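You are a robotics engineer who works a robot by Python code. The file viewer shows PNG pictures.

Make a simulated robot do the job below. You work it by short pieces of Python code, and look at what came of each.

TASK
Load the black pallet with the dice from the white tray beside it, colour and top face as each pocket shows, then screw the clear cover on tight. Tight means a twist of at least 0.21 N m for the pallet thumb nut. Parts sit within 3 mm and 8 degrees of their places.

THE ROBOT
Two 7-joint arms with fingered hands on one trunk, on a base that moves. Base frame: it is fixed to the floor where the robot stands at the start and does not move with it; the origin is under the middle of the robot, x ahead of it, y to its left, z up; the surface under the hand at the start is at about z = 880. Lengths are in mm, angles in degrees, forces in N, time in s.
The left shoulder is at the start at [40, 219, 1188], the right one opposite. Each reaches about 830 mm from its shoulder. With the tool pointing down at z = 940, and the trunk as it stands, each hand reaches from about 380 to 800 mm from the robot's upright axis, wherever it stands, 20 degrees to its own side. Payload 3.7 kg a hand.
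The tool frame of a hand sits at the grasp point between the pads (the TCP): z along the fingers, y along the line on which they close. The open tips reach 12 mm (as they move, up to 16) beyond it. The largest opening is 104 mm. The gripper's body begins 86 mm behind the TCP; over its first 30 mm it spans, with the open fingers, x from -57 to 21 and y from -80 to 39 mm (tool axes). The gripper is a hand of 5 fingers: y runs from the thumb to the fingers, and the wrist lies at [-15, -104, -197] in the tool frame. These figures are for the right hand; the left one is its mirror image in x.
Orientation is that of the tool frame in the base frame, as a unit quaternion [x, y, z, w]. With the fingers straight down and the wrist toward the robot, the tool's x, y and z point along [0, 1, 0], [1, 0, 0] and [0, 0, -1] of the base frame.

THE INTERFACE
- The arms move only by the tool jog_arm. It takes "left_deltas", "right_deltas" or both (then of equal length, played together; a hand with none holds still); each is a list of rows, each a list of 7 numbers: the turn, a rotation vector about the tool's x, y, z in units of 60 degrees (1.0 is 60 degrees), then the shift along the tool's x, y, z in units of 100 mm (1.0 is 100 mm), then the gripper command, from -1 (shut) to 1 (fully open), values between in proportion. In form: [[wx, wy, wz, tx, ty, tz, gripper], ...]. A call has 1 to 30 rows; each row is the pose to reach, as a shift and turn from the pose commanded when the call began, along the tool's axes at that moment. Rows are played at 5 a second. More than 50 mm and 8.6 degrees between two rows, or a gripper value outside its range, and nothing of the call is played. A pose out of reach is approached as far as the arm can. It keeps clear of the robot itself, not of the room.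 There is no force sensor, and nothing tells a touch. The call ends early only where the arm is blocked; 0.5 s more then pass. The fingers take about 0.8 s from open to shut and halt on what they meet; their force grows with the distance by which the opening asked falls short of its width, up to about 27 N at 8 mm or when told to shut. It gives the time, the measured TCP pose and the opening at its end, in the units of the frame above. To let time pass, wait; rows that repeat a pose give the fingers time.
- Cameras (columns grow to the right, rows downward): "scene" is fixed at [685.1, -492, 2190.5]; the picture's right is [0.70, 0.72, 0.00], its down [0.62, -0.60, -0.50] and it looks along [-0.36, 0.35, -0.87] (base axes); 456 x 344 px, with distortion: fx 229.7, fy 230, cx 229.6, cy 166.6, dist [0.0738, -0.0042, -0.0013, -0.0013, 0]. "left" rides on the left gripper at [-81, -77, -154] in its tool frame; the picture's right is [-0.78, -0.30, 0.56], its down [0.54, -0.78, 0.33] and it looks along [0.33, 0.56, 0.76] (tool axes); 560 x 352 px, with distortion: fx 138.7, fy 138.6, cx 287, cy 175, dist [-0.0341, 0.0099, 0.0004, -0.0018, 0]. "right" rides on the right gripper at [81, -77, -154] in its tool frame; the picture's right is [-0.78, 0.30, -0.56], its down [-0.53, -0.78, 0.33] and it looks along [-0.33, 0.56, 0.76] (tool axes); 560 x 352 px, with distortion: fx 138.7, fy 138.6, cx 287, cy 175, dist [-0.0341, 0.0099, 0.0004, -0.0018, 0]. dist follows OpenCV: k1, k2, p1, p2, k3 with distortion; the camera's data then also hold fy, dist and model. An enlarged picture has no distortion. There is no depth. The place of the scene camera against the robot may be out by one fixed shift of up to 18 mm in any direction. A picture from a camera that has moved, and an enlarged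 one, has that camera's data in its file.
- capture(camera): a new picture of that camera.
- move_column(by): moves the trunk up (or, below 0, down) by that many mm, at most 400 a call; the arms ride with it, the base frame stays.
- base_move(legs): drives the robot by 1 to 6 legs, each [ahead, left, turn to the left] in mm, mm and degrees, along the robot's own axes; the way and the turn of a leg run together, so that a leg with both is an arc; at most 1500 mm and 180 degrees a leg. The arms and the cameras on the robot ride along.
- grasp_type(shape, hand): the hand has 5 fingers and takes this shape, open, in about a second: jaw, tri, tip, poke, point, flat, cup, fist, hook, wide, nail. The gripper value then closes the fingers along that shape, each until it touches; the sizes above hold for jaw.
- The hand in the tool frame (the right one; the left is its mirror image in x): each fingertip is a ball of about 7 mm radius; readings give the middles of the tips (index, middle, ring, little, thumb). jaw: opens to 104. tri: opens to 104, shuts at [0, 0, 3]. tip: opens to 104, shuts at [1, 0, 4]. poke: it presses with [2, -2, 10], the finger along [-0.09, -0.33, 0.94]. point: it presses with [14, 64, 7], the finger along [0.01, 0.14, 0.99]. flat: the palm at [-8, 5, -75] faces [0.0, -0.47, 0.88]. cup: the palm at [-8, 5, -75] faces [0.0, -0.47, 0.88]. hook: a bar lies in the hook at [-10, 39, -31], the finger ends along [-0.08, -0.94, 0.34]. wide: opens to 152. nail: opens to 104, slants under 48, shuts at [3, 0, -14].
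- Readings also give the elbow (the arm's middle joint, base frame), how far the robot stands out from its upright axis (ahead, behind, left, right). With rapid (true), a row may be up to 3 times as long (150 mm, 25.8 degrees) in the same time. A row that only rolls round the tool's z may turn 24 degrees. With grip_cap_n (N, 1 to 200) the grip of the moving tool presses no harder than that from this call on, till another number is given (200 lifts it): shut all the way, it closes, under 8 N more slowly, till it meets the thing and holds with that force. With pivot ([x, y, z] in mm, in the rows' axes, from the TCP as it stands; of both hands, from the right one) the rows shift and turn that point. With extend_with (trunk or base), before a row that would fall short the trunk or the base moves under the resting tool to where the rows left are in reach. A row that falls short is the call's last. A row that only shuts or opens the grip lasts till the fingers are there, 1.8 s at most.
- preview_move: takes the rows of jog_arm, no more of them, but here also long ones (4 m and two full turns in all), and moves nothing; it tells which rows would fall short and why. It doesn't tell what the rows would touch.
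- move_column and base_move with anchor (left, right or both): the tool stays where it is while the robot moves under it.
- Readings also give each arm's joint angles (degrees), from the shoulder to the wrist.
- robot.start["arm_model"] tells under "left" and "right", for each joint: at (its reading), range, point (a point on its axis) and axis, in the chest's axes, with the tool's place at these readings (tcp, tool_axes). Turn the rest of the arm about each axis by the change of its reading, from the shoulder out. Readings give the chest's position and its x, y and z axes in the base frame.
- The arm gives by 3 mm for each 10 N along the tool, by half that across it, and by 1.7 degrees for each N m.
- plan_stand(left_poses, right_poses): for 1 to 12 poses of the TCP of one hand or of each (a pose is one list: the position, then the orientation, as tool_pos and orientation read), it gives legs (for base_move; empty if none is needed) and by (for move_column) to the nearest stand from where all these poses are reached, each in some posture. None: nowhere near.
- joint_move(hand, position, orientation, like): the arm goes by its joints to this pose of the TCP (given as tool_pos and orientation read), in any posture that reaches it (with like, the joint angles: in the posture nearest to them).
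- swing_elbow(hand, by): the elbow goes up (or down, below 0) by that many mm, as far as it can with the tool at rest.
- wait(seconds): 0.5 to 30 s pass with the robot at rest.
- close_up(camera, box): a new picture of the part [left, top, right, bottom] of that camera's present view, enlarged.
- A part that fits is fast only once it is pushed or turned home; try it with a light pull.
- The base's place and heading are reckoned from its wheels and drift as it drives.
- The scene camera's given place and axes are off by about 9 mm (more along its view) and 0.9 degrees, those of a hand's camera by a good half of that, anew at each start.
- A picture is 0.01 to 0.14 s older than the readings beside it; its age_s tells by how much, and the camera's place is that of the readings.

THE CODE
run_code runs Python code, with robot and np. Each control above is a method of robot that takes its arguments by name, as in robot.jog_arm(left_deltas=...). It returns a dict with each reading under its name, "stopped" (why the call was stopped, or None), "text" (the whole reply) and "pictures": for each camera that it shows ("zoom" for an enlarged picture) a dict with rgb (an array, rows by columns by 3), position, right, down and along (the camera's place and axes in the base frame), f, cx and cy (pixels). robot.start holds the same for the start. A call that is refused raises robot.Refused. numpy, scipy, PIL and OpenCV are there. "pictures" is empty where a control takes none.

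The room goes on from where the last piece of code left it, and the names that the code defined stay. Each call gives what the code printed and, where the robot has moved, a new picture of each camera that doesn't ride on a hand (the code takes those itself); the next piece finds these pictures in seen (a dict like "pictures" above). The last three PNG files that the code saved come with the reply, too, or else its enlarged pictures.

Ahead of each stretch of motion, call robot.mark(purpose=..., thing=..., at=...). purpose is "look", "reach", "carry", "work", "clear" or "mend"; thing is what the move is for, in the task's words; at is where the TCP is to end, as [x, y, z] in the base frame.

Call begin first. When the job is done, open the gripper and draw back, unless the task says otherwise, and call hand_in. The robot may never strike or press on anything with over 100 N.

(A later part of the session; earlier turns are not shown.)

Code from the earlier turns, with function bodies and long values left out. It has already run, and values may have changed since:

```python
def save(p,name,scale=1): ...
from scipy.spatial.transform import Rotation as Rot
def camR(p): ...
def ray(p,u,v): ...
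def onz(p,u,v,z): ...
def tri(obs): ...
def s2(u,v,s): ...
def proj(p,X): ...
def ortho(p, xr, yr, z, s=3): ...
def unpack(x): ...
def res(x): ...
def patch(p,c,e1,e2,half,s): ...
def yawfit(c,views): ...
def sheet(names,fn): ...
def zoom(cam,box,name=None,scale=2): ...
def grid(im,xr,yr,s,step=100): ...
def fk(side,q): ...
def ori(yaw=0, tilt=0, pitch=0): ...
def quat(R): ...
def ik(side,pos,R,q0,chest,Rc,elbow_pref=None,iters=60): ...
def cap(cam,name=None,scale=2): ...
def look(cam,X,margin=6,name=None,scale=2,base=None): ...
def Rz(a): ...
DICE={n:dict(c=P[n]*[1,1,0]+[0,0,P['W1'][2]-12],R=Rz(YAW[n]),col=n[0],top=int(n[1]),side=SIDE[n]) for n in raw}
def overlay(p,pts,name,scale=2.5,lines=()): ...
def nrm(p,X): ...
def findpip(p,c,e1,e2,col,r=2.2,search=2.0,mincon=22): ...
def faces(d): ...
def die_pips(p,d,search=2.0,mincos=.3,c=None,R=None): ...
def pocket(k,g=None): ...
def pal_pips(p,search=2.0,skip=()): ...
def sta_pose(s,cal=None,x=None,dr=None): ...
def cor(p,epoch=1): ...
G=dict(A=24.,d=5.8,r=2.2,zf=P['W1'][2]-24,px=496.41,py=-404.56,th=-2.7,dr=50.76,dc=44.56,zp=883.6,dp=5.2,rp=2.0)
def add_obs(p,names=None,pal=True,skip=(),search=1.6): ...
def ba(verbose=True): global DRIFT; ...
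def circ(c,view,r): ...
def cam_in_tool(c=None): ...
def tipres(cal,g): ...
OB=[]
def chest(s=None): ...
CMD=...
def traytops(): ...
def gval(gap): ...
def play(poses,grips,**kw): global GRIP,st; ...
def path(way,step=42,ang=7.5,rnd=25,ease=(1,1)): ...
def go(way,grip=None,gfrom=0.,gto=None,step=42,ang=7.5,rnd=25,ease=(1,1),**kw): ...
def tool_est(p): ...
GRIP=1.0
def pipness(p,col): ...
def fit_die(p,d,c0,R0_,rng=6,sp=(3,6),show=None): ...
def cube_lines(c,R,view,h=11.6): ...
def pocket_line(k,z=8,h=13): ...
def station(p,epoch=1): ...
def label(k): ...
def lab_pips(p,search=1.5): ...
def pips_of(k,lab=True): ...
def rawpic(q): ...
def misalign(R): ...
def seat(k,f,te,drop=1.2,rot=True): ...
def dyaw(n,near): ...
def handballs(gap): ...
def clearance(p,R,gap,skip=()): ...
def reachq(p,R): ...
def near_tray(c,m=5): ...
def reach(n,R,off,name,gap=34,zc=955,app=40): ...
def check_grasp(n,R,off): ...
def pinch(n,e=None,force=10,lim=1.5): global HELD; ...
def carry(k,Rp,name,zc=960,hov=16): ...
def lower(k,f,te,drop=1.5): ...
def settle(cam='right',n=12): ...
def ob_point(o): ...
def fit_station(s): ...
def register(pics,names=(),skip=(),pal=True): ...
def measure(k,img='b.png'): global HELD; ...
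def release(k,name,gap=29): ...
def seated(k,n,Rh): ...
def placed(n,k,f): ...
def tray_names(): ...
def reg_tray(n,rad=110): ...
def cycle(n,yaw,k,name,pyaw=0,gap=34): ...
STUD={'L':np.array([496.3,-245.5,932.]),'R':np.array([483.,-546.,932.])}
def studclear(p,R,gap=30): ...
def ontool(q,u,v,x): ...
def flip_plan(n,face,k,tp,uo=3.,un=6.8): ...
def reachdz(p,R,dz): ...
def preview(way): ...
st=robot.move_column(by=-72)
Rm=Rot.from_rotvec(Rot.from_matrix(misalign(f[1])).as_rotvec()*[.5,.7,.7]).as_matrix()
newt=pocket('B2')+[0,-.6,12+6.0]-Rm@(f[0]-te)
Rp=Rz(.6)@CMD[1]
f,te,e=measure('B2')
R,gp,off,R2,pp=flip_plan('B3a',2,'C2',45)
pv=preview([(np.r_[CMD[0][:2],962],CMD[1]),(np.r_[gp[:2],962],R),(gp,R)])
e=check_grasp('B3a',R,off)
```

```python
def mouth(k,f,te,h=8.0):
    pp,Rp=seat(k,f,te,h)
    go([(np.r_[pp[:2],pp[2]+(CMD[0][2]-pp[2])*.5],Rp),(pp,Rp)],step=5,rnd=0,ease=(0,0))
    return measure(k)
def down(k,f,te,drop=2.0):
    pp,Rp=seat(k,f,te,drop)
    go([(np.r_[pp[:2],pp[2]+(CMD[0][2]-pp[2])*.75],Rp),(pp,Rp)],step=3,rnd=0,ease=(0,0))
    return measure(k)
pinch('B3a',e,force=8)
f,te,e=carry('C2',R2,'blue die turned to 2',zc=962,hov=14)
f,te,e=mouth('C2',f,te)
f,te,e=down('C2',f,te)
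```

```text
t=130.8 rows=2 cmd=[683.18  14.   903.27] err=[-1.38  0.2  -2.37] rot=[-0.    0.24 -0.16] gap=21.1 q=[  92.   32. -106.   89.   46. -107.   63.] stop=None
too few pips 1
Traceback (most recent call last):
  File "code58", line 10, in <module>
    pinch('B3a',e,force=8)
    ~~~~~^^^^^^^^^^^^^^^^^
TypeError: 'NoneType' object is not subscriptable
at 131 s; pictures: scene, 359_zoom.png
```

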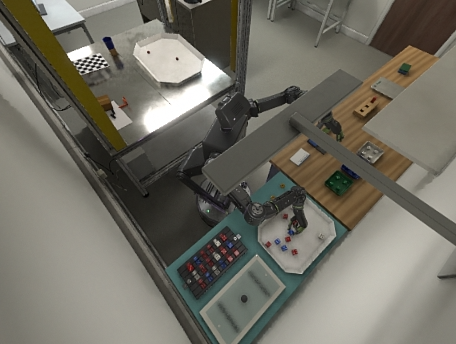

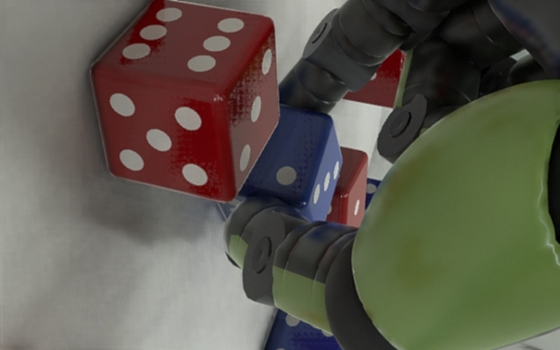

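```python
d=DICE['B3a'];HELD=dict(n='B3a',c=off+[0,.6,-.5],R=CMD[1].T@d['R']);d['where']='hand'
f,te,e=carry('C2',R2,'blue die turned to 2',zc=962,hov=15)
```

```text
clear ([(0.2, 'W2b'), (28.5, 'R3a')], 909.7, 900.0) (array([ 123.,  127., -109.,   80.,  120.,  -69.,   -9.]), np.float64(0.0), array([ 169., -409., 1018.]))
t=135.0 rows=16 cmd=[ 548.37 -381.24  924.2 ] err=[ 1.13  2.64 -2.6 ] rot=[0.26 0.08 0.15] gap=21.2 q=[ 121.  126. -106.   82.  120.  -70.   -6.] stop=None
die fit: pips 6 rms 0.32 shift [-0.65 -0.47  0.03] turn [ 0.16  1.25 -0.05] sd [0.19 0.13 0.4  0.23 0.23 0.15]
marks (102, 0.81) sta [ 0.05 -0.16  0.05  0.1  -0.71  0.  ] tool-cmd [ 0.55  2.19 -1.43] held [-3.02 -0.63  9.36] 
  to pocket [  0.1   -1.76 -13.61] turn [-0.35 -1.16 -0.18]
at 135 s; pictures: scene, b.png
```

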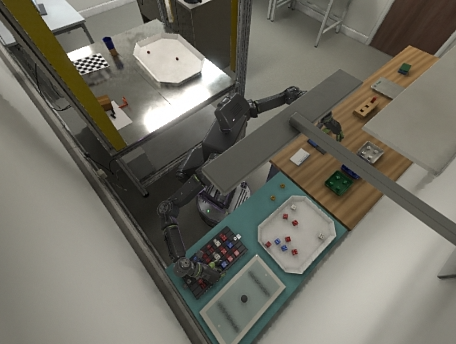

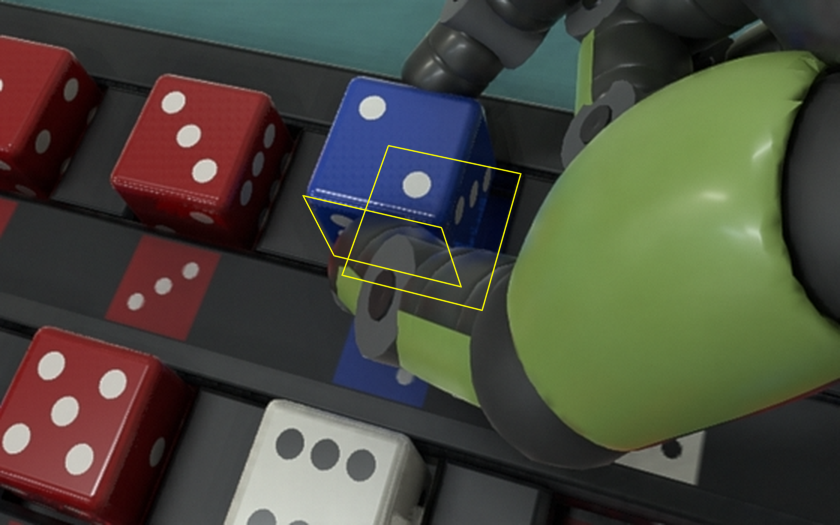

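```python
f,te,e=mouth('C2',f,te)
f,te,e=down('C2',f,te)
```

```text
t=135.8 rows=2 cmd=[ 548.45 -383.    918.59] err=[-0.55  1.5  -0.89] rot=[ 0.08  0.24 -0.04] gap=21.2 q=[ 122.  127. -106.   82.  120.  -70.   -7.] stop=None
die fit: pips 6 rms 0.30 shift [ 0.07  0.01 -0.07] turn [-0.03 -0.31 -0.06] sd [0.19 0.12 0.39 0.23 0.22 0.15]
marks (84, 0.54) sta [-0.07 -0.06 -0.06 -0.61  0.58 -0.72] tool-cmd [ 0.84  2.35 -0.75] held [-3.06 -0.56  9.42] 
  to pocket [-0.38 -0.17 -8.6 ] turn [-0.3  -0.88  0.4 ]
t=136.7 rows=3 cmd=[ 548.11 -383.16  911.99] err=[ 0.49  0.96 -0.49] rot=[-0.03 -0.14 -0.16] gap=21.2 q=[ 122.  127. -107.   81.  120.  -70.   -8.] stop=None
die fit: pips 3 rms 0.02 shift [-0.02  0.1   0.75] turn [ 2.2  -0.63 -0.15] sd [0.38 0.32 0.72 0.6  0.54 0.19]
marks (84, 0.58) sta [-0.04 -0.2   0.   -0.48  0.67 -0.33] tool-cmd [ 0.34  0.6  -0.23] held [-2.46 -0.58  8.97] 
  to pocket [ 0.48  1.69 -3.25] turn [-2.27  0.07  0.01]
at 137 s; pictures: scene, b.png
```

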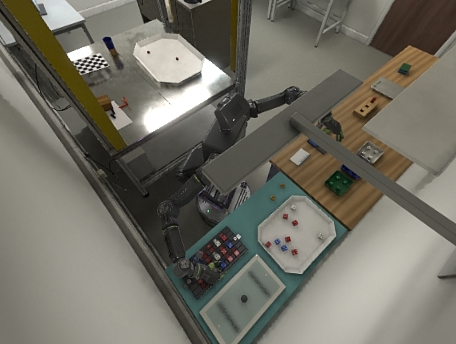

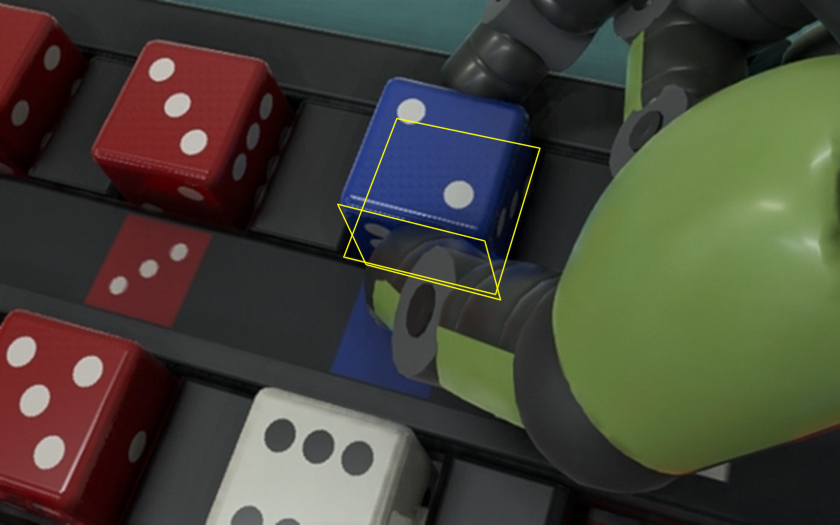

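```python
release('C2','blue die turned to 2',gap=32);ba(False)
R,gp,off,R2,pp=flip_plan('R3b',6,'A2',44)
pv=preview([(np.r_[CMD[0][:2],962],CMD[1]),(np.r_[gp[:2],962],R),(gp,R)]);print(pv)
assert 'every row' in pv[1]
e=reach('R3b',R,off,'red die to be turned to 6',gap=34,zc=962)
print(reg_tray('R3b'));e=check_grasp('R3b',R,off)
```

```text
t=138.0 rows=1 cmd=[ 548.11 -383.16  911.99] err=[ 0.39  0.46 -0.69] rot=[-0.08 -0.24 -0.12] gap=32.0 q=[ 122.  127. -107.   81.  120.  -70.   -9.] stop=None
[-0.2, 22.8, 4.1] [0.5, -22.8, 2.9]
die fit: pips 6 rms 0.23 shift [-0.4  -0.05  0.01] turn [-0.07 -0.28  0.41] sd [0.2  0.15 0.4  0.32 0.32 0.16]
marks (78, 0.69) seated off [ 0.4   0.05 -0.01] turn [ 0.07  0.28 -0.41]
B3a in C2 shows B 2 wanted B2
(16, 'every row is in reach\nright fingertips at the last pose, as now bent (base frame): [[690.0, 61.0, 898.0], [677.0, 100.0, 943.0], [672.0, 95.0, 960.0], [669.0, 92.0, 972.0], [648.0, 79.0, 899.0]]')
clear ([(19.6, 'W1'), (27.5, 'R6')], 900.6, 914.5) (array([  97.,   11., -118.,   58.,   70., -109.,   73.]), np.float64(0.0), array([ 492.,  -21., 1142.]))
t=142.3 rows=16 cmd=[670.08  71.97 901.5 ] err=[-1.88  1.43 -1.9 ] rot=[ 0.19  0.04 -0.14] gap=34.0 q=[  98.   11. -120.   61.   72. -108.   75.] stop=None
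die fit: pips 13 rms 0.95 shift [-0.59  1.88 -0.9 ] turn [-0.13  0.13  0.04] sd [0.03 0.26 0.09 0.21 0.11 0.19]
tool-cmd [-1.18  2.08 -2.4 ] die off aim (tool axes) [-1.01  0.64 -1.1 ] turn [ 0.02  0.19 -0.03]
(2, 0.48)
die fit: pips 13 rms 0.95 shift [ 3.22  6.68 -1.19] turn [-0.18  0.14  0.13] sd [0.03 0.26 0.09 0.2  0.1  0.19]
tool-cmd [ 2.58  6.9  -2.74] die off aim (tool axes) [-1.04  0.68 -1.13] turn [0.02 0.2  0.  ]
at 142 s; pictures: scene, c.png, a.png
```

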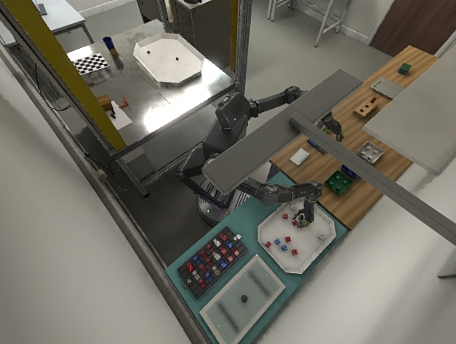

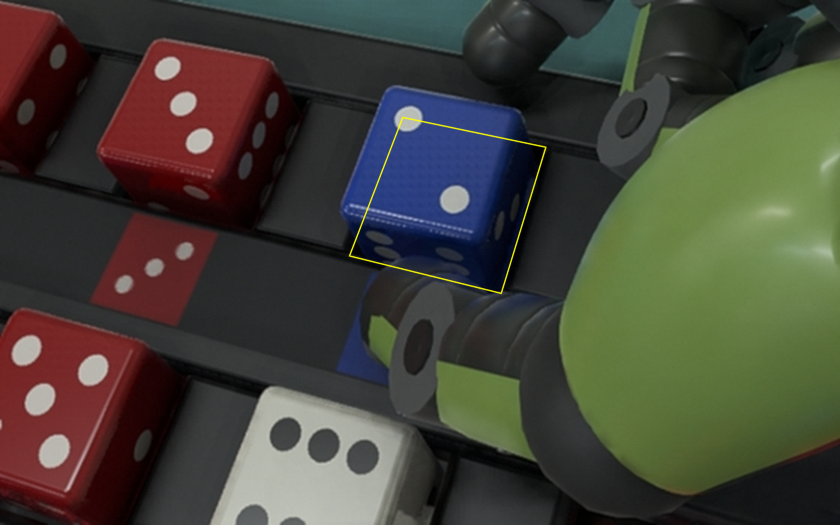

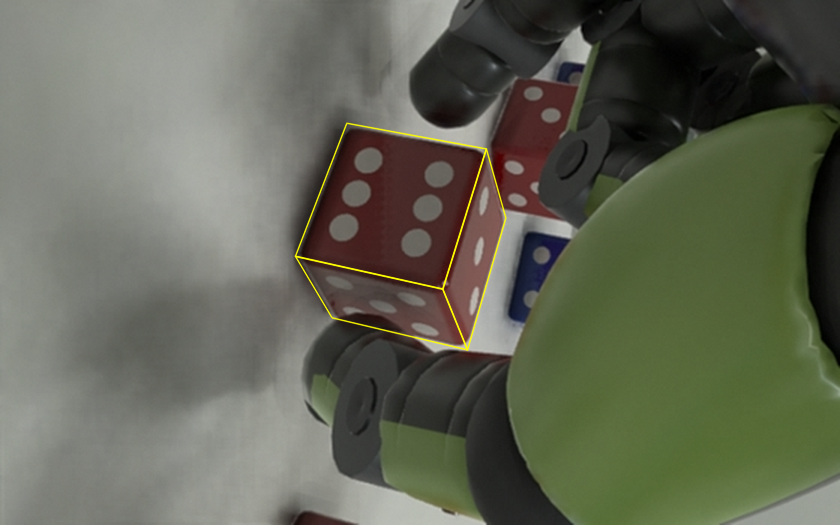

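```python
s=station(cap('right'));OB[:]=[o for o in OB if o['s'] is not s];s['x'][:]=0
pinch('R3b',e,force=8)
f,te,e=carry('A2',R2,'red die turned to 6',zc=962,hov=15)
assert np.abs(e[:2]).max()<5 and 10.5<-e[2]<22
f,te,e=mouth('A2',f,te)
f,te,e=down('A2',f,te)
```

```text
t=143.8 rows=1 cmd=[670.08  71.97 901.5 ] err=[-1.78  1.33 -1.9 ] rot=[ 0.19  0.04 -0.14] gap=20.8 q=[  98.   11. -120.   61.   72. -108.   75.] stop=None
die fit: pips 9 rms 0.78 shift [-1.02  2.6  -0.71] turn [-0.05 -0.21  1.6 ] sd [0.06 0.34 0.11 0.23 0.12 0.28]
held at [-3.55 -0.76  8.69] [1.0, 14.5, 3.4] [-0.6, -19.6, 2.9]
clear ([(-1.5, 'W2b'), (21.9, 'R3c')], 908.4, 898.2) (array([ 115.,  142., -101.,   93.,  122.,  -74.,   -9.]), np.float64(0.0), array([  84., -390., 1014.]))
t=148.1 rows=16 cmd=[ 449.7  -375.84  924.  ] err=[ 0.4   1.44 -0.  ] rot=[0.17 0.26 0.  ] gap=20.5 q=[139. 143. -93.  94. 103. -95.   1.] stop=None
die fit: pips 8 rms 0.17 shift [ 0.41 -0.05  0.25] turn [ 0.58  1.6  -0.51] sd [0.17 0.13 0.33 0.29 0.3  0.15]
marks (89, 0.45) sta [ 0.08  0.13 -0.1  -0.06 -0.43  0.29] tool-cmd [ 0.42  0.75 -0.29] held [-3.39 -0.36  8.48] 
  to pocket [ -0.8   -0.71 -14.97] turn [-0.69 -1.82  0.5 ]
t=149.1 rows=2 cmd=[ 448.67 -376.45  917.09] err=[-1.07  1.15 -1.39] rot=[-0.22  0.13 -0.  ] gap=20.5 q=[139. 144. -94.  94. 103. -94.  -2.] stop=None
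die fit: pips 8 rms 0.19 shift [ 0.03 -0.02 -0.04] turn [ 0.04  0.11 -0.  ] sd [0.17 0.12 0.32 0.28 0.29 0.15]
marks (84, 0.45) sta [ 0.03  0.09 -0.13  0.01  0.28  0.19] tool-cmd [ 0.6   0.79 -0.54] held [-3.43 -0.33  8.49] 
  to pocket [-0.2   0.01 -7.7 ] turn [ 0.24 -0.19  0.02]
t=149.8 rows=2 cmd=[ 448.48 -376.43  911.4 ] err=[0.42 0.03 0.  ] rot=[-0.22  0.13 -0.02] gap=20.5 q=[140. 145. -94.  94. 102. -94.  -2.] stop=None
die fit: pips 8 rms 0.23 shift [ 0.12  0.11 -0.15] turn [-0.01 -0.19 -0.01] sd [0.17 0.12 0.32 0.27 0.28 0.14]
marks (82, 0.4) sta [-0.02  0.17 -0.06  0.34  0.29 -0.27] tool-cmd [0.42 0.4  0.22] held [-3.46 -0.21  8.68] 
  to pocket [ 0.06  0.28 -2.61] turn [0.22 0.03 0.02]
at 150 s; pictures: scene, b.png
```

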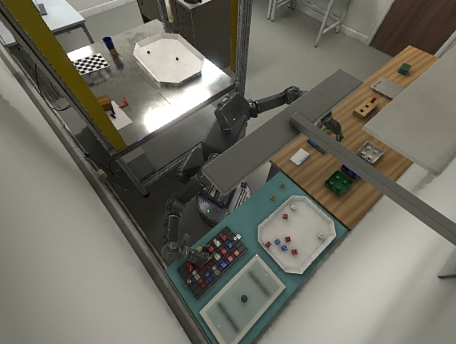

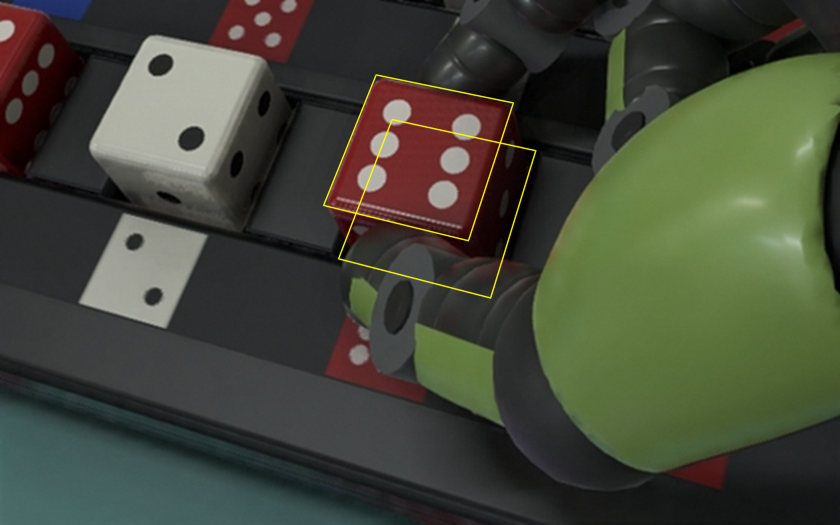

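```python
release('A2','red die turned to 6',gap=31);ba(False);print(st['right_elbow'])
OFF=np.array([0,-.8,10.2])
def cycle(n,yaw,k,name,gap=34):
    R=ori(dyaw(n,yaw));gp=DICE[n]['c']-R@OFF
    pv=preview([(np.r_[CMD[0][:2],957],CMD[1]),(np.r_[gp[:2],957],R),(gp,R)]);assert 'every row' in pv[1],pv
    assert clearance(gp,R,gap,[n])[0][0][0]>1
    e=reach(n,R,OFF,name,gap,zc=957);print(st['right_elbow'])
    assert np.abs(e).max()<4
    pinch(n,e,force=8,lim=1.7)
    f,te,e=carry(k,ori(G['th']),name,hov=15)
    assert np.abs(e[:2]).max()<5 and 10.5<-e[2]<22
    f,te,e=lower(k,f,te,drop=1.8)
    assert np.abs(e[:2]).max()<1.6 and -e[2]<4.2
    release(k,name,gap=31);ba(False)
cycle('R2',-3,'B3','red die showing 2')
```

```text
t=151.1 rows=1 cmd=[ 448.48 -376.43  911.4 ] err=[ 0.12 -0.17 -0.3 ] rot=[-0.22  0.13 -0.02] gap=30.8 q=[140. 145. -94.  94. 102. -94.  -2.] stop=None
[1.7, 23.0, 4.6] [0.3, -23.7, 3.6]
die fit: pips 9 rms 0.33 shift [-0.49 -0.68 -0.08] turn [-0.    0.11 -0.05] sd [0.17 0.13 0.31 0.32 0.33 0.15]
marks (90, 0.63) seated off [0.49 0.68 0.08] turn [ 0.   -0.11  0.05]
R3b in A2 shows R 6 wanted R6
[128.0, -354.9, 925.1]
clear ([(27.7, 'B6'), (38.2, 'B5')], 908.8, 918.8) (array([ 76.,  85., -78., 118.,  55., -72.,  67.]), np.float64(0.0), array([ 361., -379., 1109.]))
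t=154.6 rows=11 cmd=[ 640.01 -133.81  906.32] err=[ 1.29  0.71 -1.42] rot=[0.  0.  0.1] gap=33.3 q=[ 121.   85. -125.  119.   56.  -69.   69.] stop=None
die fit: pips 9 rms 1.06 shift [-0.5   0.28  1.8 ] turn [-0.22 -0.1  -0.13] sd [0.13 0.15 0.32 0.29 0.26 0.24]
tool-cmd [ 1.71  0.09 -0.57] die off aim (tool axes) [ 0.08 -2.24 -2.37] turn [-0.04 -0.08  0.18]
[360.6, -378.0, 1127.7]
t=156.1 rows=2 cmd=[ 637.79 -133.6   908.69] err=[ 1.01 -0.1  -2.69] rot=[0.  0.  0.1] gap=20.5 q=[ 122.   85. -125.  120.   56.  -70.   69.] stop=None
die fit: pips 7 rms 0.34 shift [-1.    0.77 -0.73] turn [ 0.28 -1.01  1.36] sd [0.14 0.16 0.34 0.3  0.28 0.25]
held at [-0.24 -0.76 10.22] [0.5, 15.5, 3.5] [0.1, -19.6, 2.7]
clear ([(21.6, 'R3b'), (25.1, 'W2b')], 914.1, 924.2) (array([ 88., 134., -90., 112.,  86., -52.,   7.]), np.float64(0.0), array([ 103., -416., 1120.]))
t=159.4 rows=11 cmd=[ 497.76 -417.86  925.63] err=[-2.26 -2.54 -0.03] rot=[ 0.14  0.13 -0.08] gap=19.5 q=[126. 135. -95. 112.  72. -83.   1.] stop=None
die fit: pips 8 rms 0.72 shift [ 0.06 -0.14  0.15] turn [-0.15  0.55 -1.22] sd [0.13 0.16 0.33 0.29 0.27 0.25]
marks (144, 1.29) sta [-0.04  0.14  0.01  1.35 -0.63  0.45] tool-cmd [-2.44 -1.44  0.59] held [-0.38 -0.69 10.07] 
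  to pocket [  2.4    1.55 -15.74] turn [-0.03 -0.69  1.17]
t=160.2 rows=2 cmd=[ 500.15 -416.29  911.69] err=[-2.65 -1.01  3.81] rot=[ 0.22 -0.11 -0.12] gap=19.5 q=[127. 135. -97. 112.  72. -81.   0.] stop=None
die fit: pips 8 rms 0.62 shift [-0.15 -0.36  0.79] turn [-0.21 -0.57  0.19] sd [0.13 0.15 0.33 0.29 0.27 0.24]
marks (116, 1.3) sta [ 0.01  0.07 -0.02 -0.84  1.35  0.02] tool-cmd [-1.41 -0.24  4.22] held [-0.75 -0.84  9.28] 
  to pocket [-0.9  -0.83 -6.21] turn [ 0.25  0.08 -0.04]
Traceback (most recent call last):
  File "code63", line 16, in <module>
    cycle('R2',-3,'B3','red die showing 2')
    ~~~~~^^^^^^^^^^^^^^^^^^^^^^^^^^^^^^^^^^
  File "code63", line 14, in cycle
    assert np.abs(e[:2]).max()<1.6 and -e[2]<4.2
           ^^^^^^^^^^^^^^^^^^^^^^^^^^^^^^^^^^^^^
AssertionError
at 160 s; pictures: scene, c.png, a.png, b.png
```

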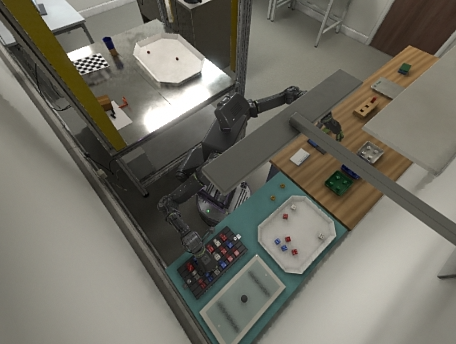

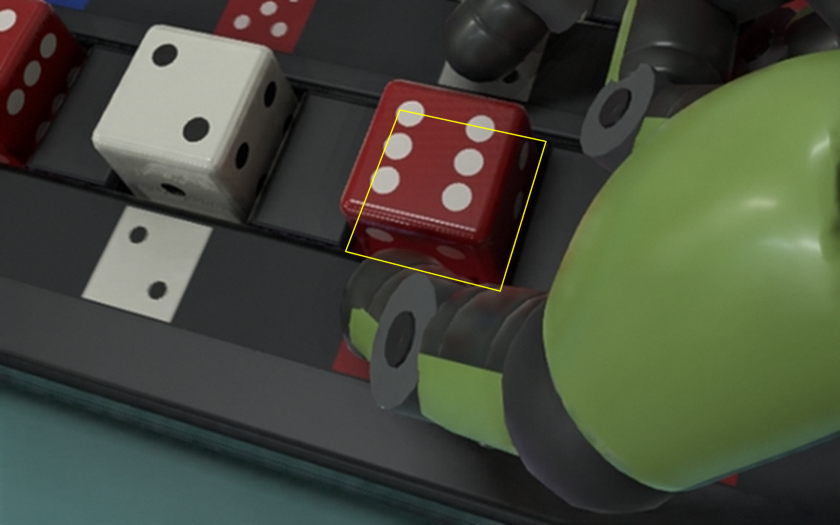

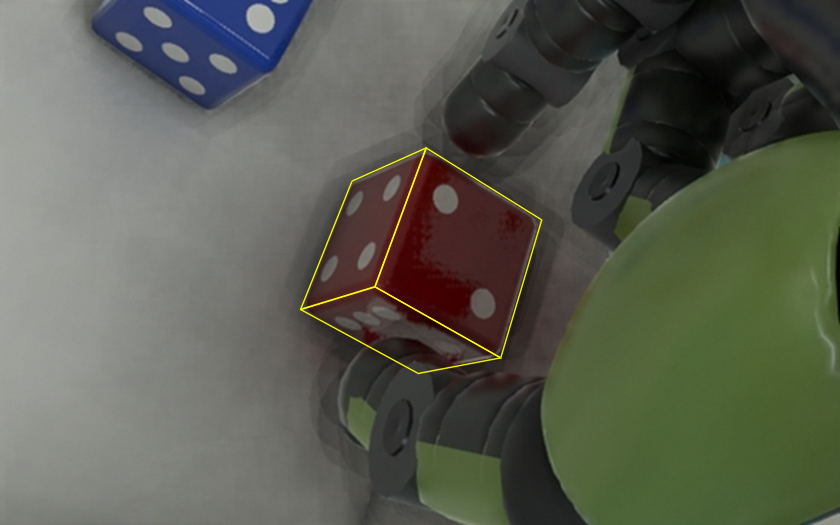

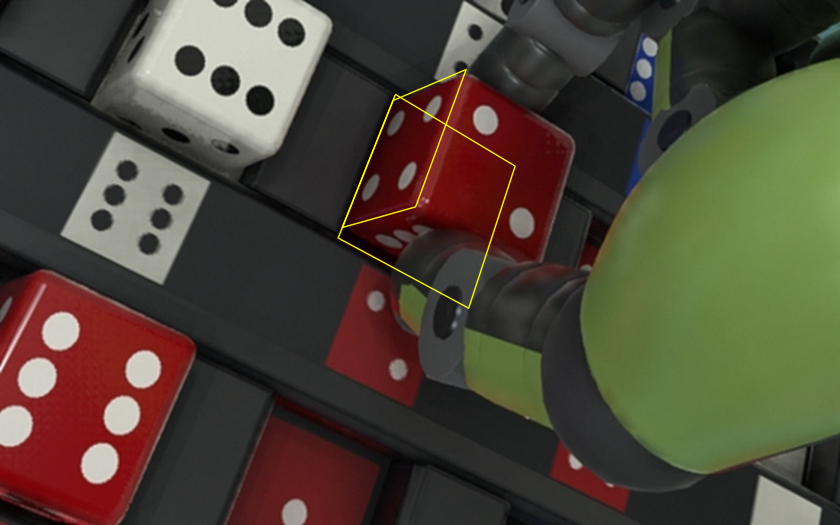

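```python
robot.mark(purpose='carry',thing='red die showing 2',at=(CMD[0]+[-1,-.9,0]).tolist())
play([(CMD[0]+[-1.0,-.9,2.5],CMD[1]),(CMD[0]+[-1.0,-.9,.3],CMD[1])],[GRIP,GRIP])
f,te,e=measure('B3')
```

```text
t=160.9 rows=2 cmd=[ 499.15 -417.19  911.99] err=[-1.25 -0.11 -1.39] rot=[ 0.39  0.05 -0.13] gap=19.4 q=[126. 136. -97. 112.  71. -80.  -0.] stop=None
die fit: pips 6 rms 0.66 shift [ 0.23 -0.02 -0.79] turn [-0.77 -0.23  0.26] sd [0.15 0.18 0.37 0.5  0.48 0.38]
marks (108, 1.21) sta [ 0.    0.03  0.04 -0.81  0.69  0.13] tool-cmd [-0.86 -0.03 -0.63] held [-0.76 -0.59 10.07] 
  to pocket [-0.67 -0.13 -0.88] turn [ 0.96  0.22 -0.27]
at 161 s; pictures: scene, b.png
```

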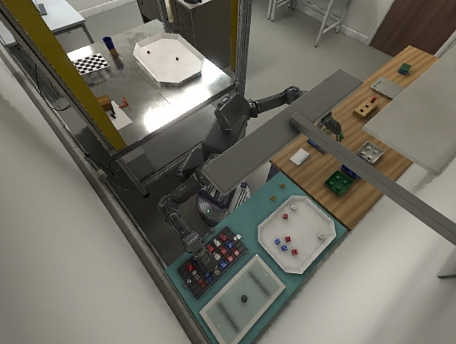

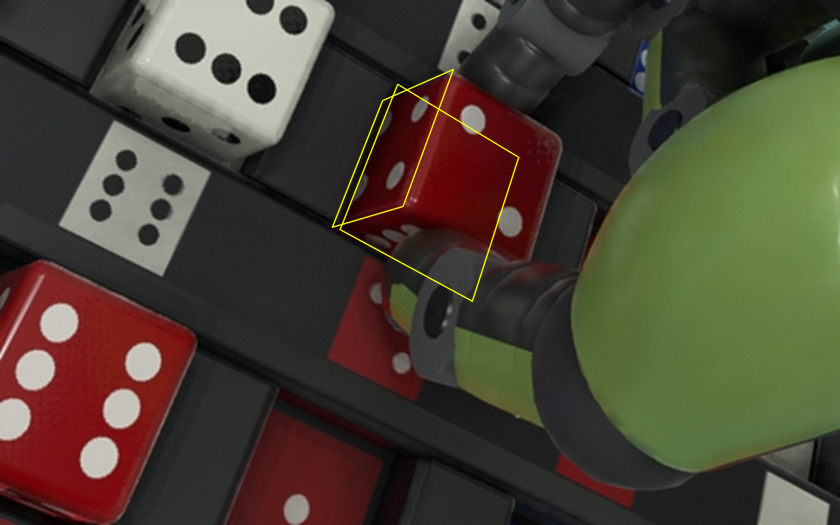

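```python
release('B3','red die showing 2',gap=31);ba(False)
def cycle(n,yaw,k,name,gap=34):
    R=ori(dyaw(n,yaw));gp=DICE[n]['c']-R@OFF
    pv=preview([(np.r_[CMD[0][:2],957],CMD[1]),(np.r_[gp[:2],957],R),(gp,R)]);assert 'every row' in pv[1],pv
    assert clearance(gp,R,gap,[n])[0][0][0]>1
    e=reach(n,R,OFF,name,gap,zc=957);print(st['right_elbow'])
    assert np.abs(e).max()<4
    pinch(n,e,force=8,lim=1.7)
    f,te,e=carry(k,ori(G['th']),name,hov=14.5)
    assert np.abs(e[:2]).max()<5 and 10<-e[2]<22
    if np.linalg.norm(e[:2])>1.0:
        f,te,e=mouth(k,f,te,8.3);f,te,e=down(k,f,te,1.8)
    else: f,te,e=lower(k,f,te,drop=1.8)
    assert np.abs(e[:2]).max()<1.6 and -e[2]<4.2
    release(k,name,gap=31);ba(False)
cycle('R4b',-36,'B4','red die showing 4')
```

```text
t=162.4 rows=1 cmd=[ 499.15 -417.19  911.99] err=[-1.15 -0.11 -1.09] rot=[ 0.15  0.14 -0.21] gap=30.5 q=[126. 136. -97. 112.  71. -80.  -0.] stop=None
[0.2, 23.5, 3.7] [1.1, -24.6, 3.1]
die fit: pips 7 rms 0.30 shift [0.4  0.41 0.1 ] turn [-0.3   0.04  0.25] sd [0.14 0.21 0.33 0.68 0.62 0.39]
marks (98, 1.28) seated off [-0.4  -0.41 -0.1 ] turn [ 0.3  -0.04 -0.25]
R2 in B3 shows R 2 wanted R2
clear ([(15.3, 'R1c'), (27.3, 'B5')], 908.9, 918.9) (array([ 88.,  51., -90.,  81.,  52., -88.,  90.]), np.float64(0.0), array([ 478., -240., 1111.]))
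t=166.3 rows=14 cmd=[759.47 -62.76 906.36] err=[-0.27 -0.54 -0.46] rot=[-0.05 -0.15  0.09] gap=31.6 q=[ 107.   50. -119.   84.   65.  -78.   98.] stop=None
die fit: pips 6 rms 0.94 shift [ 0.49 -1.16 -0.42] turn [ 0.7  -0.2   0.01] sd [0.06 0.3  0.38 0.32 0.22 0.15]
tool-cmd [ 1.17 -1.28 -1.08] die off aim (tool axes) [-0.32 -0.66 -0.66] turn [-0.   -0.29 -0.05]
[476.4, -233.1, 1168.9]
t=167.6 rows=1 cmd=[759.47 -62.76 906.36] err=[-0.27 -0.44 -0.46] rot=[-0.05 -0.15  0.09] gap=17.6 q=[ 107.   50. -119.   84.   65.  -78.   98.] stop=None
die fit: pips 6 rms 1.09 shift [ 0.89 -1.08  0.11] turn [0.55 0.09 0.19] sd [0.07 0.27 0.35 0.27 0.28 0.19]
held at [-0.02 -1.17  9.  ] [1.0, 15.0, 3.8] [-0.6, -18.7, 2.6]
clear ([(25.9, 'R2'), (26.5, 'R3c')], 913.8, 923.9) (array([ 94., 134., -92., 103.,  91., -54.,  -6.]), np.float64(0.0), array([ 101., -414., 1097.]))
t=171.7 rows=15 cmd=[ 496.05 -462.1   923.99] err=[-1.75  0.7   1.91] rot=[-0.15  0.22 -0.04] gap=17.4 q=[128. 135. -93. 103.  73. -82.  -9.] stop=None
die fit: pips 6 rms 0.16 shift [ 0.28  0.16 -0.06] turn [-0.12 -1.29 -0.9 ] sd [0.16 0.18 0.31 0.23 0.22 0.15]
marks (130, 0.81) sta [-0.03 -0.01  0.02  0.72  0.74 -0.01] tool-cmd [-0.26  0.68  2.06] held [ 0.15 -0.9   9.06] 
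  to pocket [ -0.    -0.83 -16.5 ] turn [0.19 1.14 0.77]
t=172.4 rows=2 cmd=[ 496.05 -462.92  909.29] err=[-0.25  0.12  0.81] rot=[-0.08  0.14 -0.16] gap=17.4 q=[128. 136. -95. 103.  73. -80. -10.] stop=None
die fit: pips 6 rms 0.28 shift [-0.09  0.14  0.15] turn [0.28 0.11 0.  ] sd [0.16 0.18 0.32 0.23 0.22 0.15]
marks (110, 0.81) sta [ 0.02  0.1   0.08 -0.66 -2.1   0.64] tool-cmd [-0.31  0.1   0.41] held [ 0.28 -0.99  8.91] 
  to pocket [ 0.15  0.43 -0.31] turn [-0.16  0.94  0.26]
t=173.7 rows=1 cmd=[ 496.05 -462.92  909.29] err=[-0.35  0.22  1.21] rot=[-0.08  0.14 -0.16] gap=30.0 q=[129. 136. -95. 103.  73. -80. -10.] stop=None
[0.6, 23.1, 4.5] [0.2, -23.9, 3.0]
die fit: pips 7 rms 0.27 shift [-0.25 -0.43 -0.2 ] turn [ 0.19 -0.23 -1.04] sd [0.14 0.16 0.28 0.21 0.21 0.14]
marks (100, 0.76) seated off [0.25 0.43 0.2 ] turn [-0.19  0.23  1.04]
R4b in B4 shows R 4 wanted R4
at 174 s; pictures: scene, a.png, b.png, c.png
```

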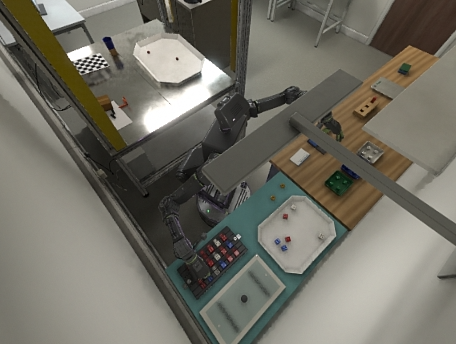

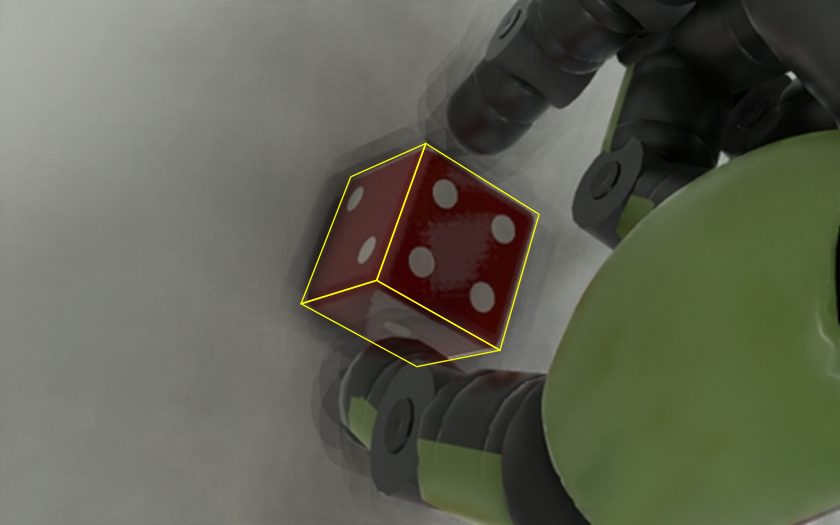

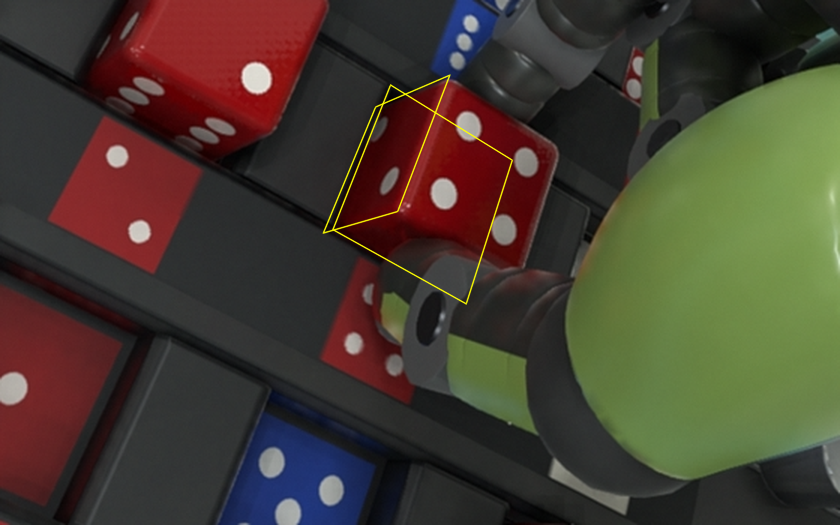

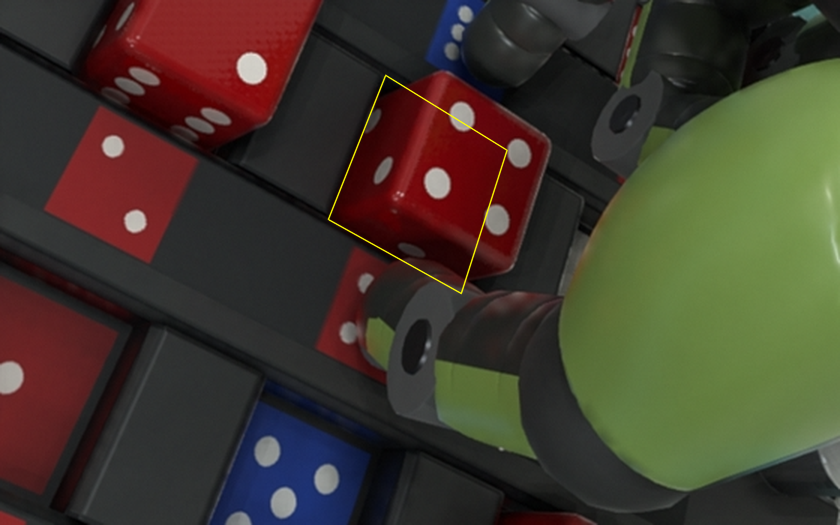

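```python
studpics=[look('right',[STUD['R'],STUD['R']-[0,0,30]],10,name='d.png')]
cycle('W1',10,'B5','white die showing 1')
```

```text
clear ([(35.0, 'R6'), (121.5, 'R1c')], 908.7, 918.7) (array([ 89.,  43., -92., 111.,  52., -84.,  85.]), np.float64(0.0), array([ 494., -197., 1114.]))
t=178.4 rows=18 cmd=[604.97 129.19 906.22] err=[-1.37  1.31  2.38] rot=[ 0.09 -0.07 -0.2 ] gap=31.2 q=[ 110.   40. -117.  112.   60.  -70.   95.] stop=None
die fit: pips 6 rms 0.36 shift [ 0.29  0.97 -0.14] turn [0.28 0.14 0.09] sd [0.27 0.18 0.52 0.34 0.33 0.3 ]
tool-cmd [0.29 2.64 1.32] die off aim (tool axes) [-1.68 -0.33  1.45] turn [ 0.19 -0.17 -0.09]
[488.6, -182.3, 1195.9]
t=179.7 rows=1 cmd=[604.97 129.19 906.22] err=[-1.27  1.21  2.38] rot=[ 0.09 -0.07 -0.2 ] gap=18.6 q=[ 110.   40. -117.  112.   60.  -70.   95.] stop=None
die fit: pips 5 rms 0.18 shift [0.66 1.36 0.42] turn [ 0.47  0.44 -0.16] sd [0.31 0.2  0.59 0.36 0.35 0.34]
held at [-1.35 -0.69 11.09] [0.8, 16.6, 4.7] [-1.0, -18.9, 3.9]
clear ([(2.9, 'R3c'), (23.9, 'R4b')], 915.7, 925.8) (array([100., 133., -92.,  93.,  93., -59., -15.]), np.float64(0.0), array([ 112., -416., 1081.]))
t=184.1 rows=19 cmd=[ 493.71 -504.47  925.92] err=[-0.91 -2.83 -0.42] rot=[ 0.23  0.05 -0.26] gap=18.6 q=[130. 132. -90.  93.  74. -84. -18.] stop=None
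die fit: pips 5 rms 0.12 shift [ 0.2  -0.37  0.05] turn [-0.12 -0.47  0.04] sd [0.26 0.26 0.58 0.38 0.32 0.34]
marks (106, 0.78) sta [ 0.05  0.07  0.06  0.14  0.42 -0.13] tool-cmd [-0.22 -1.73 -0.75] held [-1.71 -0.47 11.05] 
  to pocket [  0.03   2.05 -13.79] turn [-0.11  0.46  0.09]
t=185.6 rows=2 cmd=[ 493.74 -502.42  920.43] err=[-0.44 -0.38 -0.93] rot=[ 0.23  0.05 -0.35] gap=18.6 q=[131. 133. -91.  94.  73. -83. -17.] stop=None
die fit: pips 5 rms 0.21 shift [ 0.03  0.05 -0.09] turn [ 0.08  0.02 -0.01] sd [0.27 0.27 0.59 0.39 0.33 0.35]
marks (103, 0.7) sta [ 0.17 -0.03  0.    0.05 -0.26  0.19] tool-cmd [-0.08 -0.23 -0.84] held [-1.66 -0.45 11.14] 
  to pocket [-0.16 -1.54 -8.12] turn [-0.15  0.43  0.11]
t=186.6 rows=3 cmd=[ 493.57 -503.96  914.11] err=[-0.87  0.16 -2.71] rot=[ 0.31 -0.03  0.11] gap=18.5 q=[131. 134. -92.  93.  74. -82. -18.] stop=None
die fit: pips 3 rms 0.03 shift [-0.56  0.07  0.19] turn [-0.54  0.69 -0.53] sd [0.47 0.42 0.7  1.31 1.21 0.68]
marks (93, 0.87) sta [ 0.    0.11  0.04 -0.84 -0.06  0.38] tool-cmd [ 0.69  0.2  -1.7 ] held [-1.61 -1.01 10.94] 
  to pocket [-0.21 -0.51 -1.13] turn [ 0.33 -0.35  0.17]
t=187.9 rows=1 cmd=[ 493.57 -503.96  914.11] err=[-0.87  0.36 -2.61] rot=[ 0.31 -0.03  0.11] gap=29.8 q=[131. 134. -92.  93.  74. -82. -18.] stop=None
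[-0.4, 23.0, 4.6] [-0.3, -24.2, 3.3]
die fit: pips 4 rms 1.61 shift [0.06 0.59 0.2 ] turn [0.83 0.42 1.11] sd [0.56 0.47 0.77 1.54 1.49 0.83]
marks (90, 0.71) seated off [-0.06 -0.59 -0.2 ] turn [-0.83 -0.42 -1.11]
W1 in B5 shows W 1 wanted W1
at 188 s; pictures: scene, a.png, b.png, c.png
```

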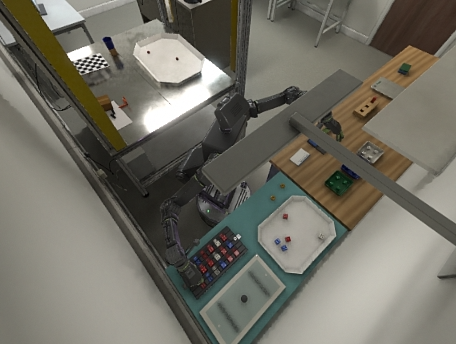

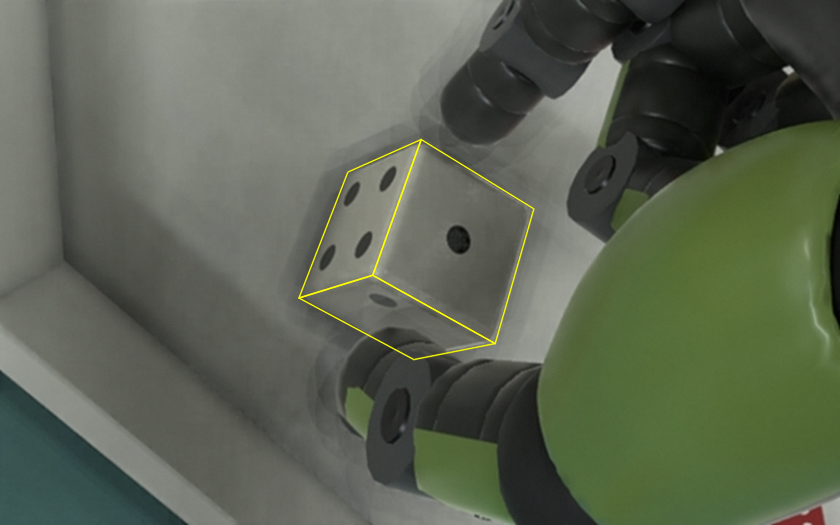

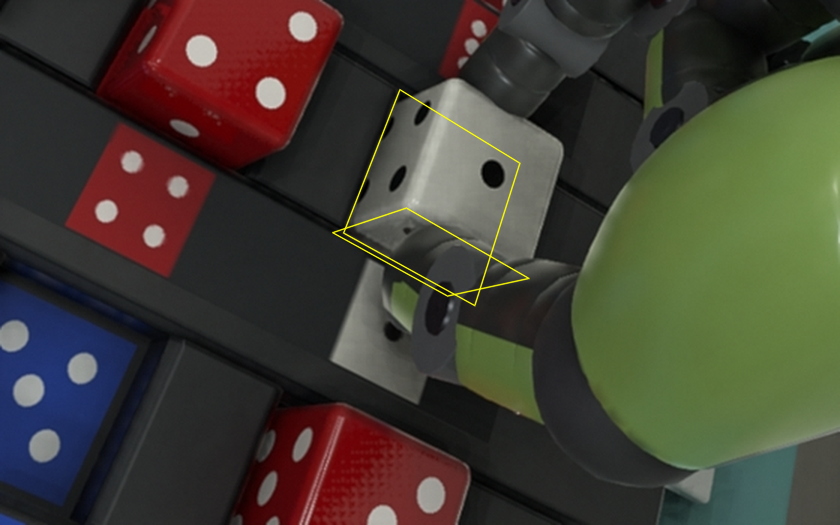

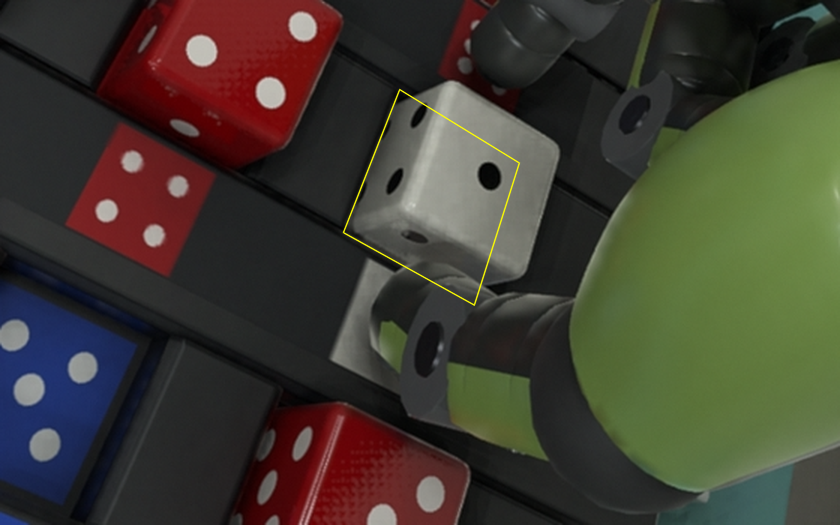

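```python
def mouth(k,f,te,h=8.0):
    pp,Rp=seat(k,f,te,h);pp[:2]+=.4*(te-CMD[0])[:2]
    go([(np.r_[pp[:2],pp[2]+(CMD[0][2]-pp[2])*.5],Rp),(pp,Rp)],step=5,rnd=0,ease=(0,0))
    return measure(k)
cycle('R1c',-34,'A3','red die showing 1')
```

```text
clear ([(14.7, 'B5'), (23.8, 'B6')], 908.7, 918.7) (array([ 93.,  54., -96.,  98.,  55., -94., 102.]), np.float64(0.0), array([ 472., -254., 1124.]))
t=192.4 rows=16 cmd=[694.87 -36.97 906.24] err=[-3.37 -1.33  0.06] rot=[ 0.15 -0.05  0.04] gap=31.5 q=[ 112.   52. -122.  100.   64.  -84.  109.] stop=None
die fit: pips 9 rms 0.67 shift [-0.09 -0.25  0.73] turn [0.04 0.02 0.15] sd [0.05 0.23 0.38 0.26 0.2  0.2 ]
tool-cmd [-2.02 -1.55 -0.51] die off aim (tool axes) [ 2.13  0.89 -1.23] turn [0.19 0.   0.05]
[471.3, -245.6, 1182.0]
t=193.8 rows=2 cmd=[696.8  -35.7  907.48] err=[-3.1  -1.1   0.52] rot=[ 0.15 -0.05  0.04] gap=16.1 q=[ 112.   52. -121.  100.   65.  -84.  109.] stop=None
die fit: pips 5 rms 0.23 shift [-1.55  1.98  0.8 ] turn [0.66 0.19 0.22] sd [0.08 0.33 0.56 0.39 0.27 0.32]
held at [ 0.05 -1.1   9.85] [0.1, 15.6, 4.4] [0.0, -18.6, 2.9]
clear ([(2.8, 'R2'), (20.5, 'R4b')], 914.4, 924.5) (array([ 90., 144., -92., 118.,  88., -51.,   1.]), np.float64(0.0), array([  50., -397., 1116.]))
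t=197.6 rows=14 cmd=[ 448.05 -415.97  924.68] err=[ 0.75 -1.03  1.22] rot=[-0.2   0.31  0.05] gap=16.0 q=[132. 144. -90. 118.  72. -89.  -5.] stop=None
die fit: pips 5 rms 0.08 shift [ 0.99 -0.08 -0.27] turn [-0.35 -0.24 -1.29] sd [0.24 0.26 0.56 0.36 0.31 0.31]
marks (122, 0.6) sta [-0.01 -0.08 -0.06  0.99  0.02 -0.9 ] tool-cmd [ 1.34 -0.52  0.45] held [ 0.01 -0.11 10.12] 
  to pocket [ -2.28   0.63 -14.68] turn [0.49 0.   1.18]
t=198.5 rows=2 cmd=[ 446.3  -415.55  918.3 ] err=[0.1  1.15 1.7 ] rot=[0.36 0.06 0.01] gap=16.0 q=[132. 145. -91. 118.  73. -89.  -6.] stop=None
die fit: pips 5 rms 0.10 shift [-0.03 -0.02  0.02] turn [-0.1  -0.06  0.04] sd [0.24 0.25 0.56 0.36 0.31 0.31]
marks (112, 0.68) sta [-0.09 -0.08  0.04  0.33  0.14 -0.39] tool-cmd [1.19 1.31 0.82] held [-0.01 -0.14 10.1 ] 
  to pocket [-0.41 -1.67 -8.69] turn [0.22 0.41 0.11]
t=199.4 rows=3 cmd=[ 445.89 -417.22  911.41] err=[ 1.61  1.82 -1.41] rot=[ 0.2   0.06 -0.26] gap=17.4 q=[132. 146. -92. 118.  72. -88.  -8.] stop=None
die fit: pips 3 rms 0.01 shift [ 0.02 -0.26  0.27] turn [0.76 0.32 0.57] sd [0.34 0.32 0.68 0.76 0.72 0.55]
marks (100, 0.6) sta [-0.05 -0.1  -0.08  0.33 -0.09  0.42] tool-cmd [ 0.64  1.02 -0.91] held [-0.26 -0.11  9.83] 
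  to pocket [ 0.52  0.55 -0.35] turn [-0.52  0.1  -0.38]
t=200.7 rows=1 cmd=[ 445.89 -417.22  911.41] err=[ 1.31  1.82 -1.11] rot=[ 0.36  0.06 -0.26] gap=31.5 q=[132. 146. -92. 118.  72. -88.  -8.] stop=None
[0.1, 23.1, 3.5] [-0.1, -23.2, 2.7]
die fit: pips 7 rms 0.42 shift [-0.72 -0.29  0.22] turn [-0.18 -0.53  0.09] sd [0.19 0.2  0.42 0.33 0.3  0.25]
marks (90, 0.67) seated off [ 0.72  0.29 -0.22] turn [ 0.18  0.53 -0.09]
R1c in A3 shows R 1 wanted R1
at 201 s; pictures: scene, a.png, b.png, c.png
```

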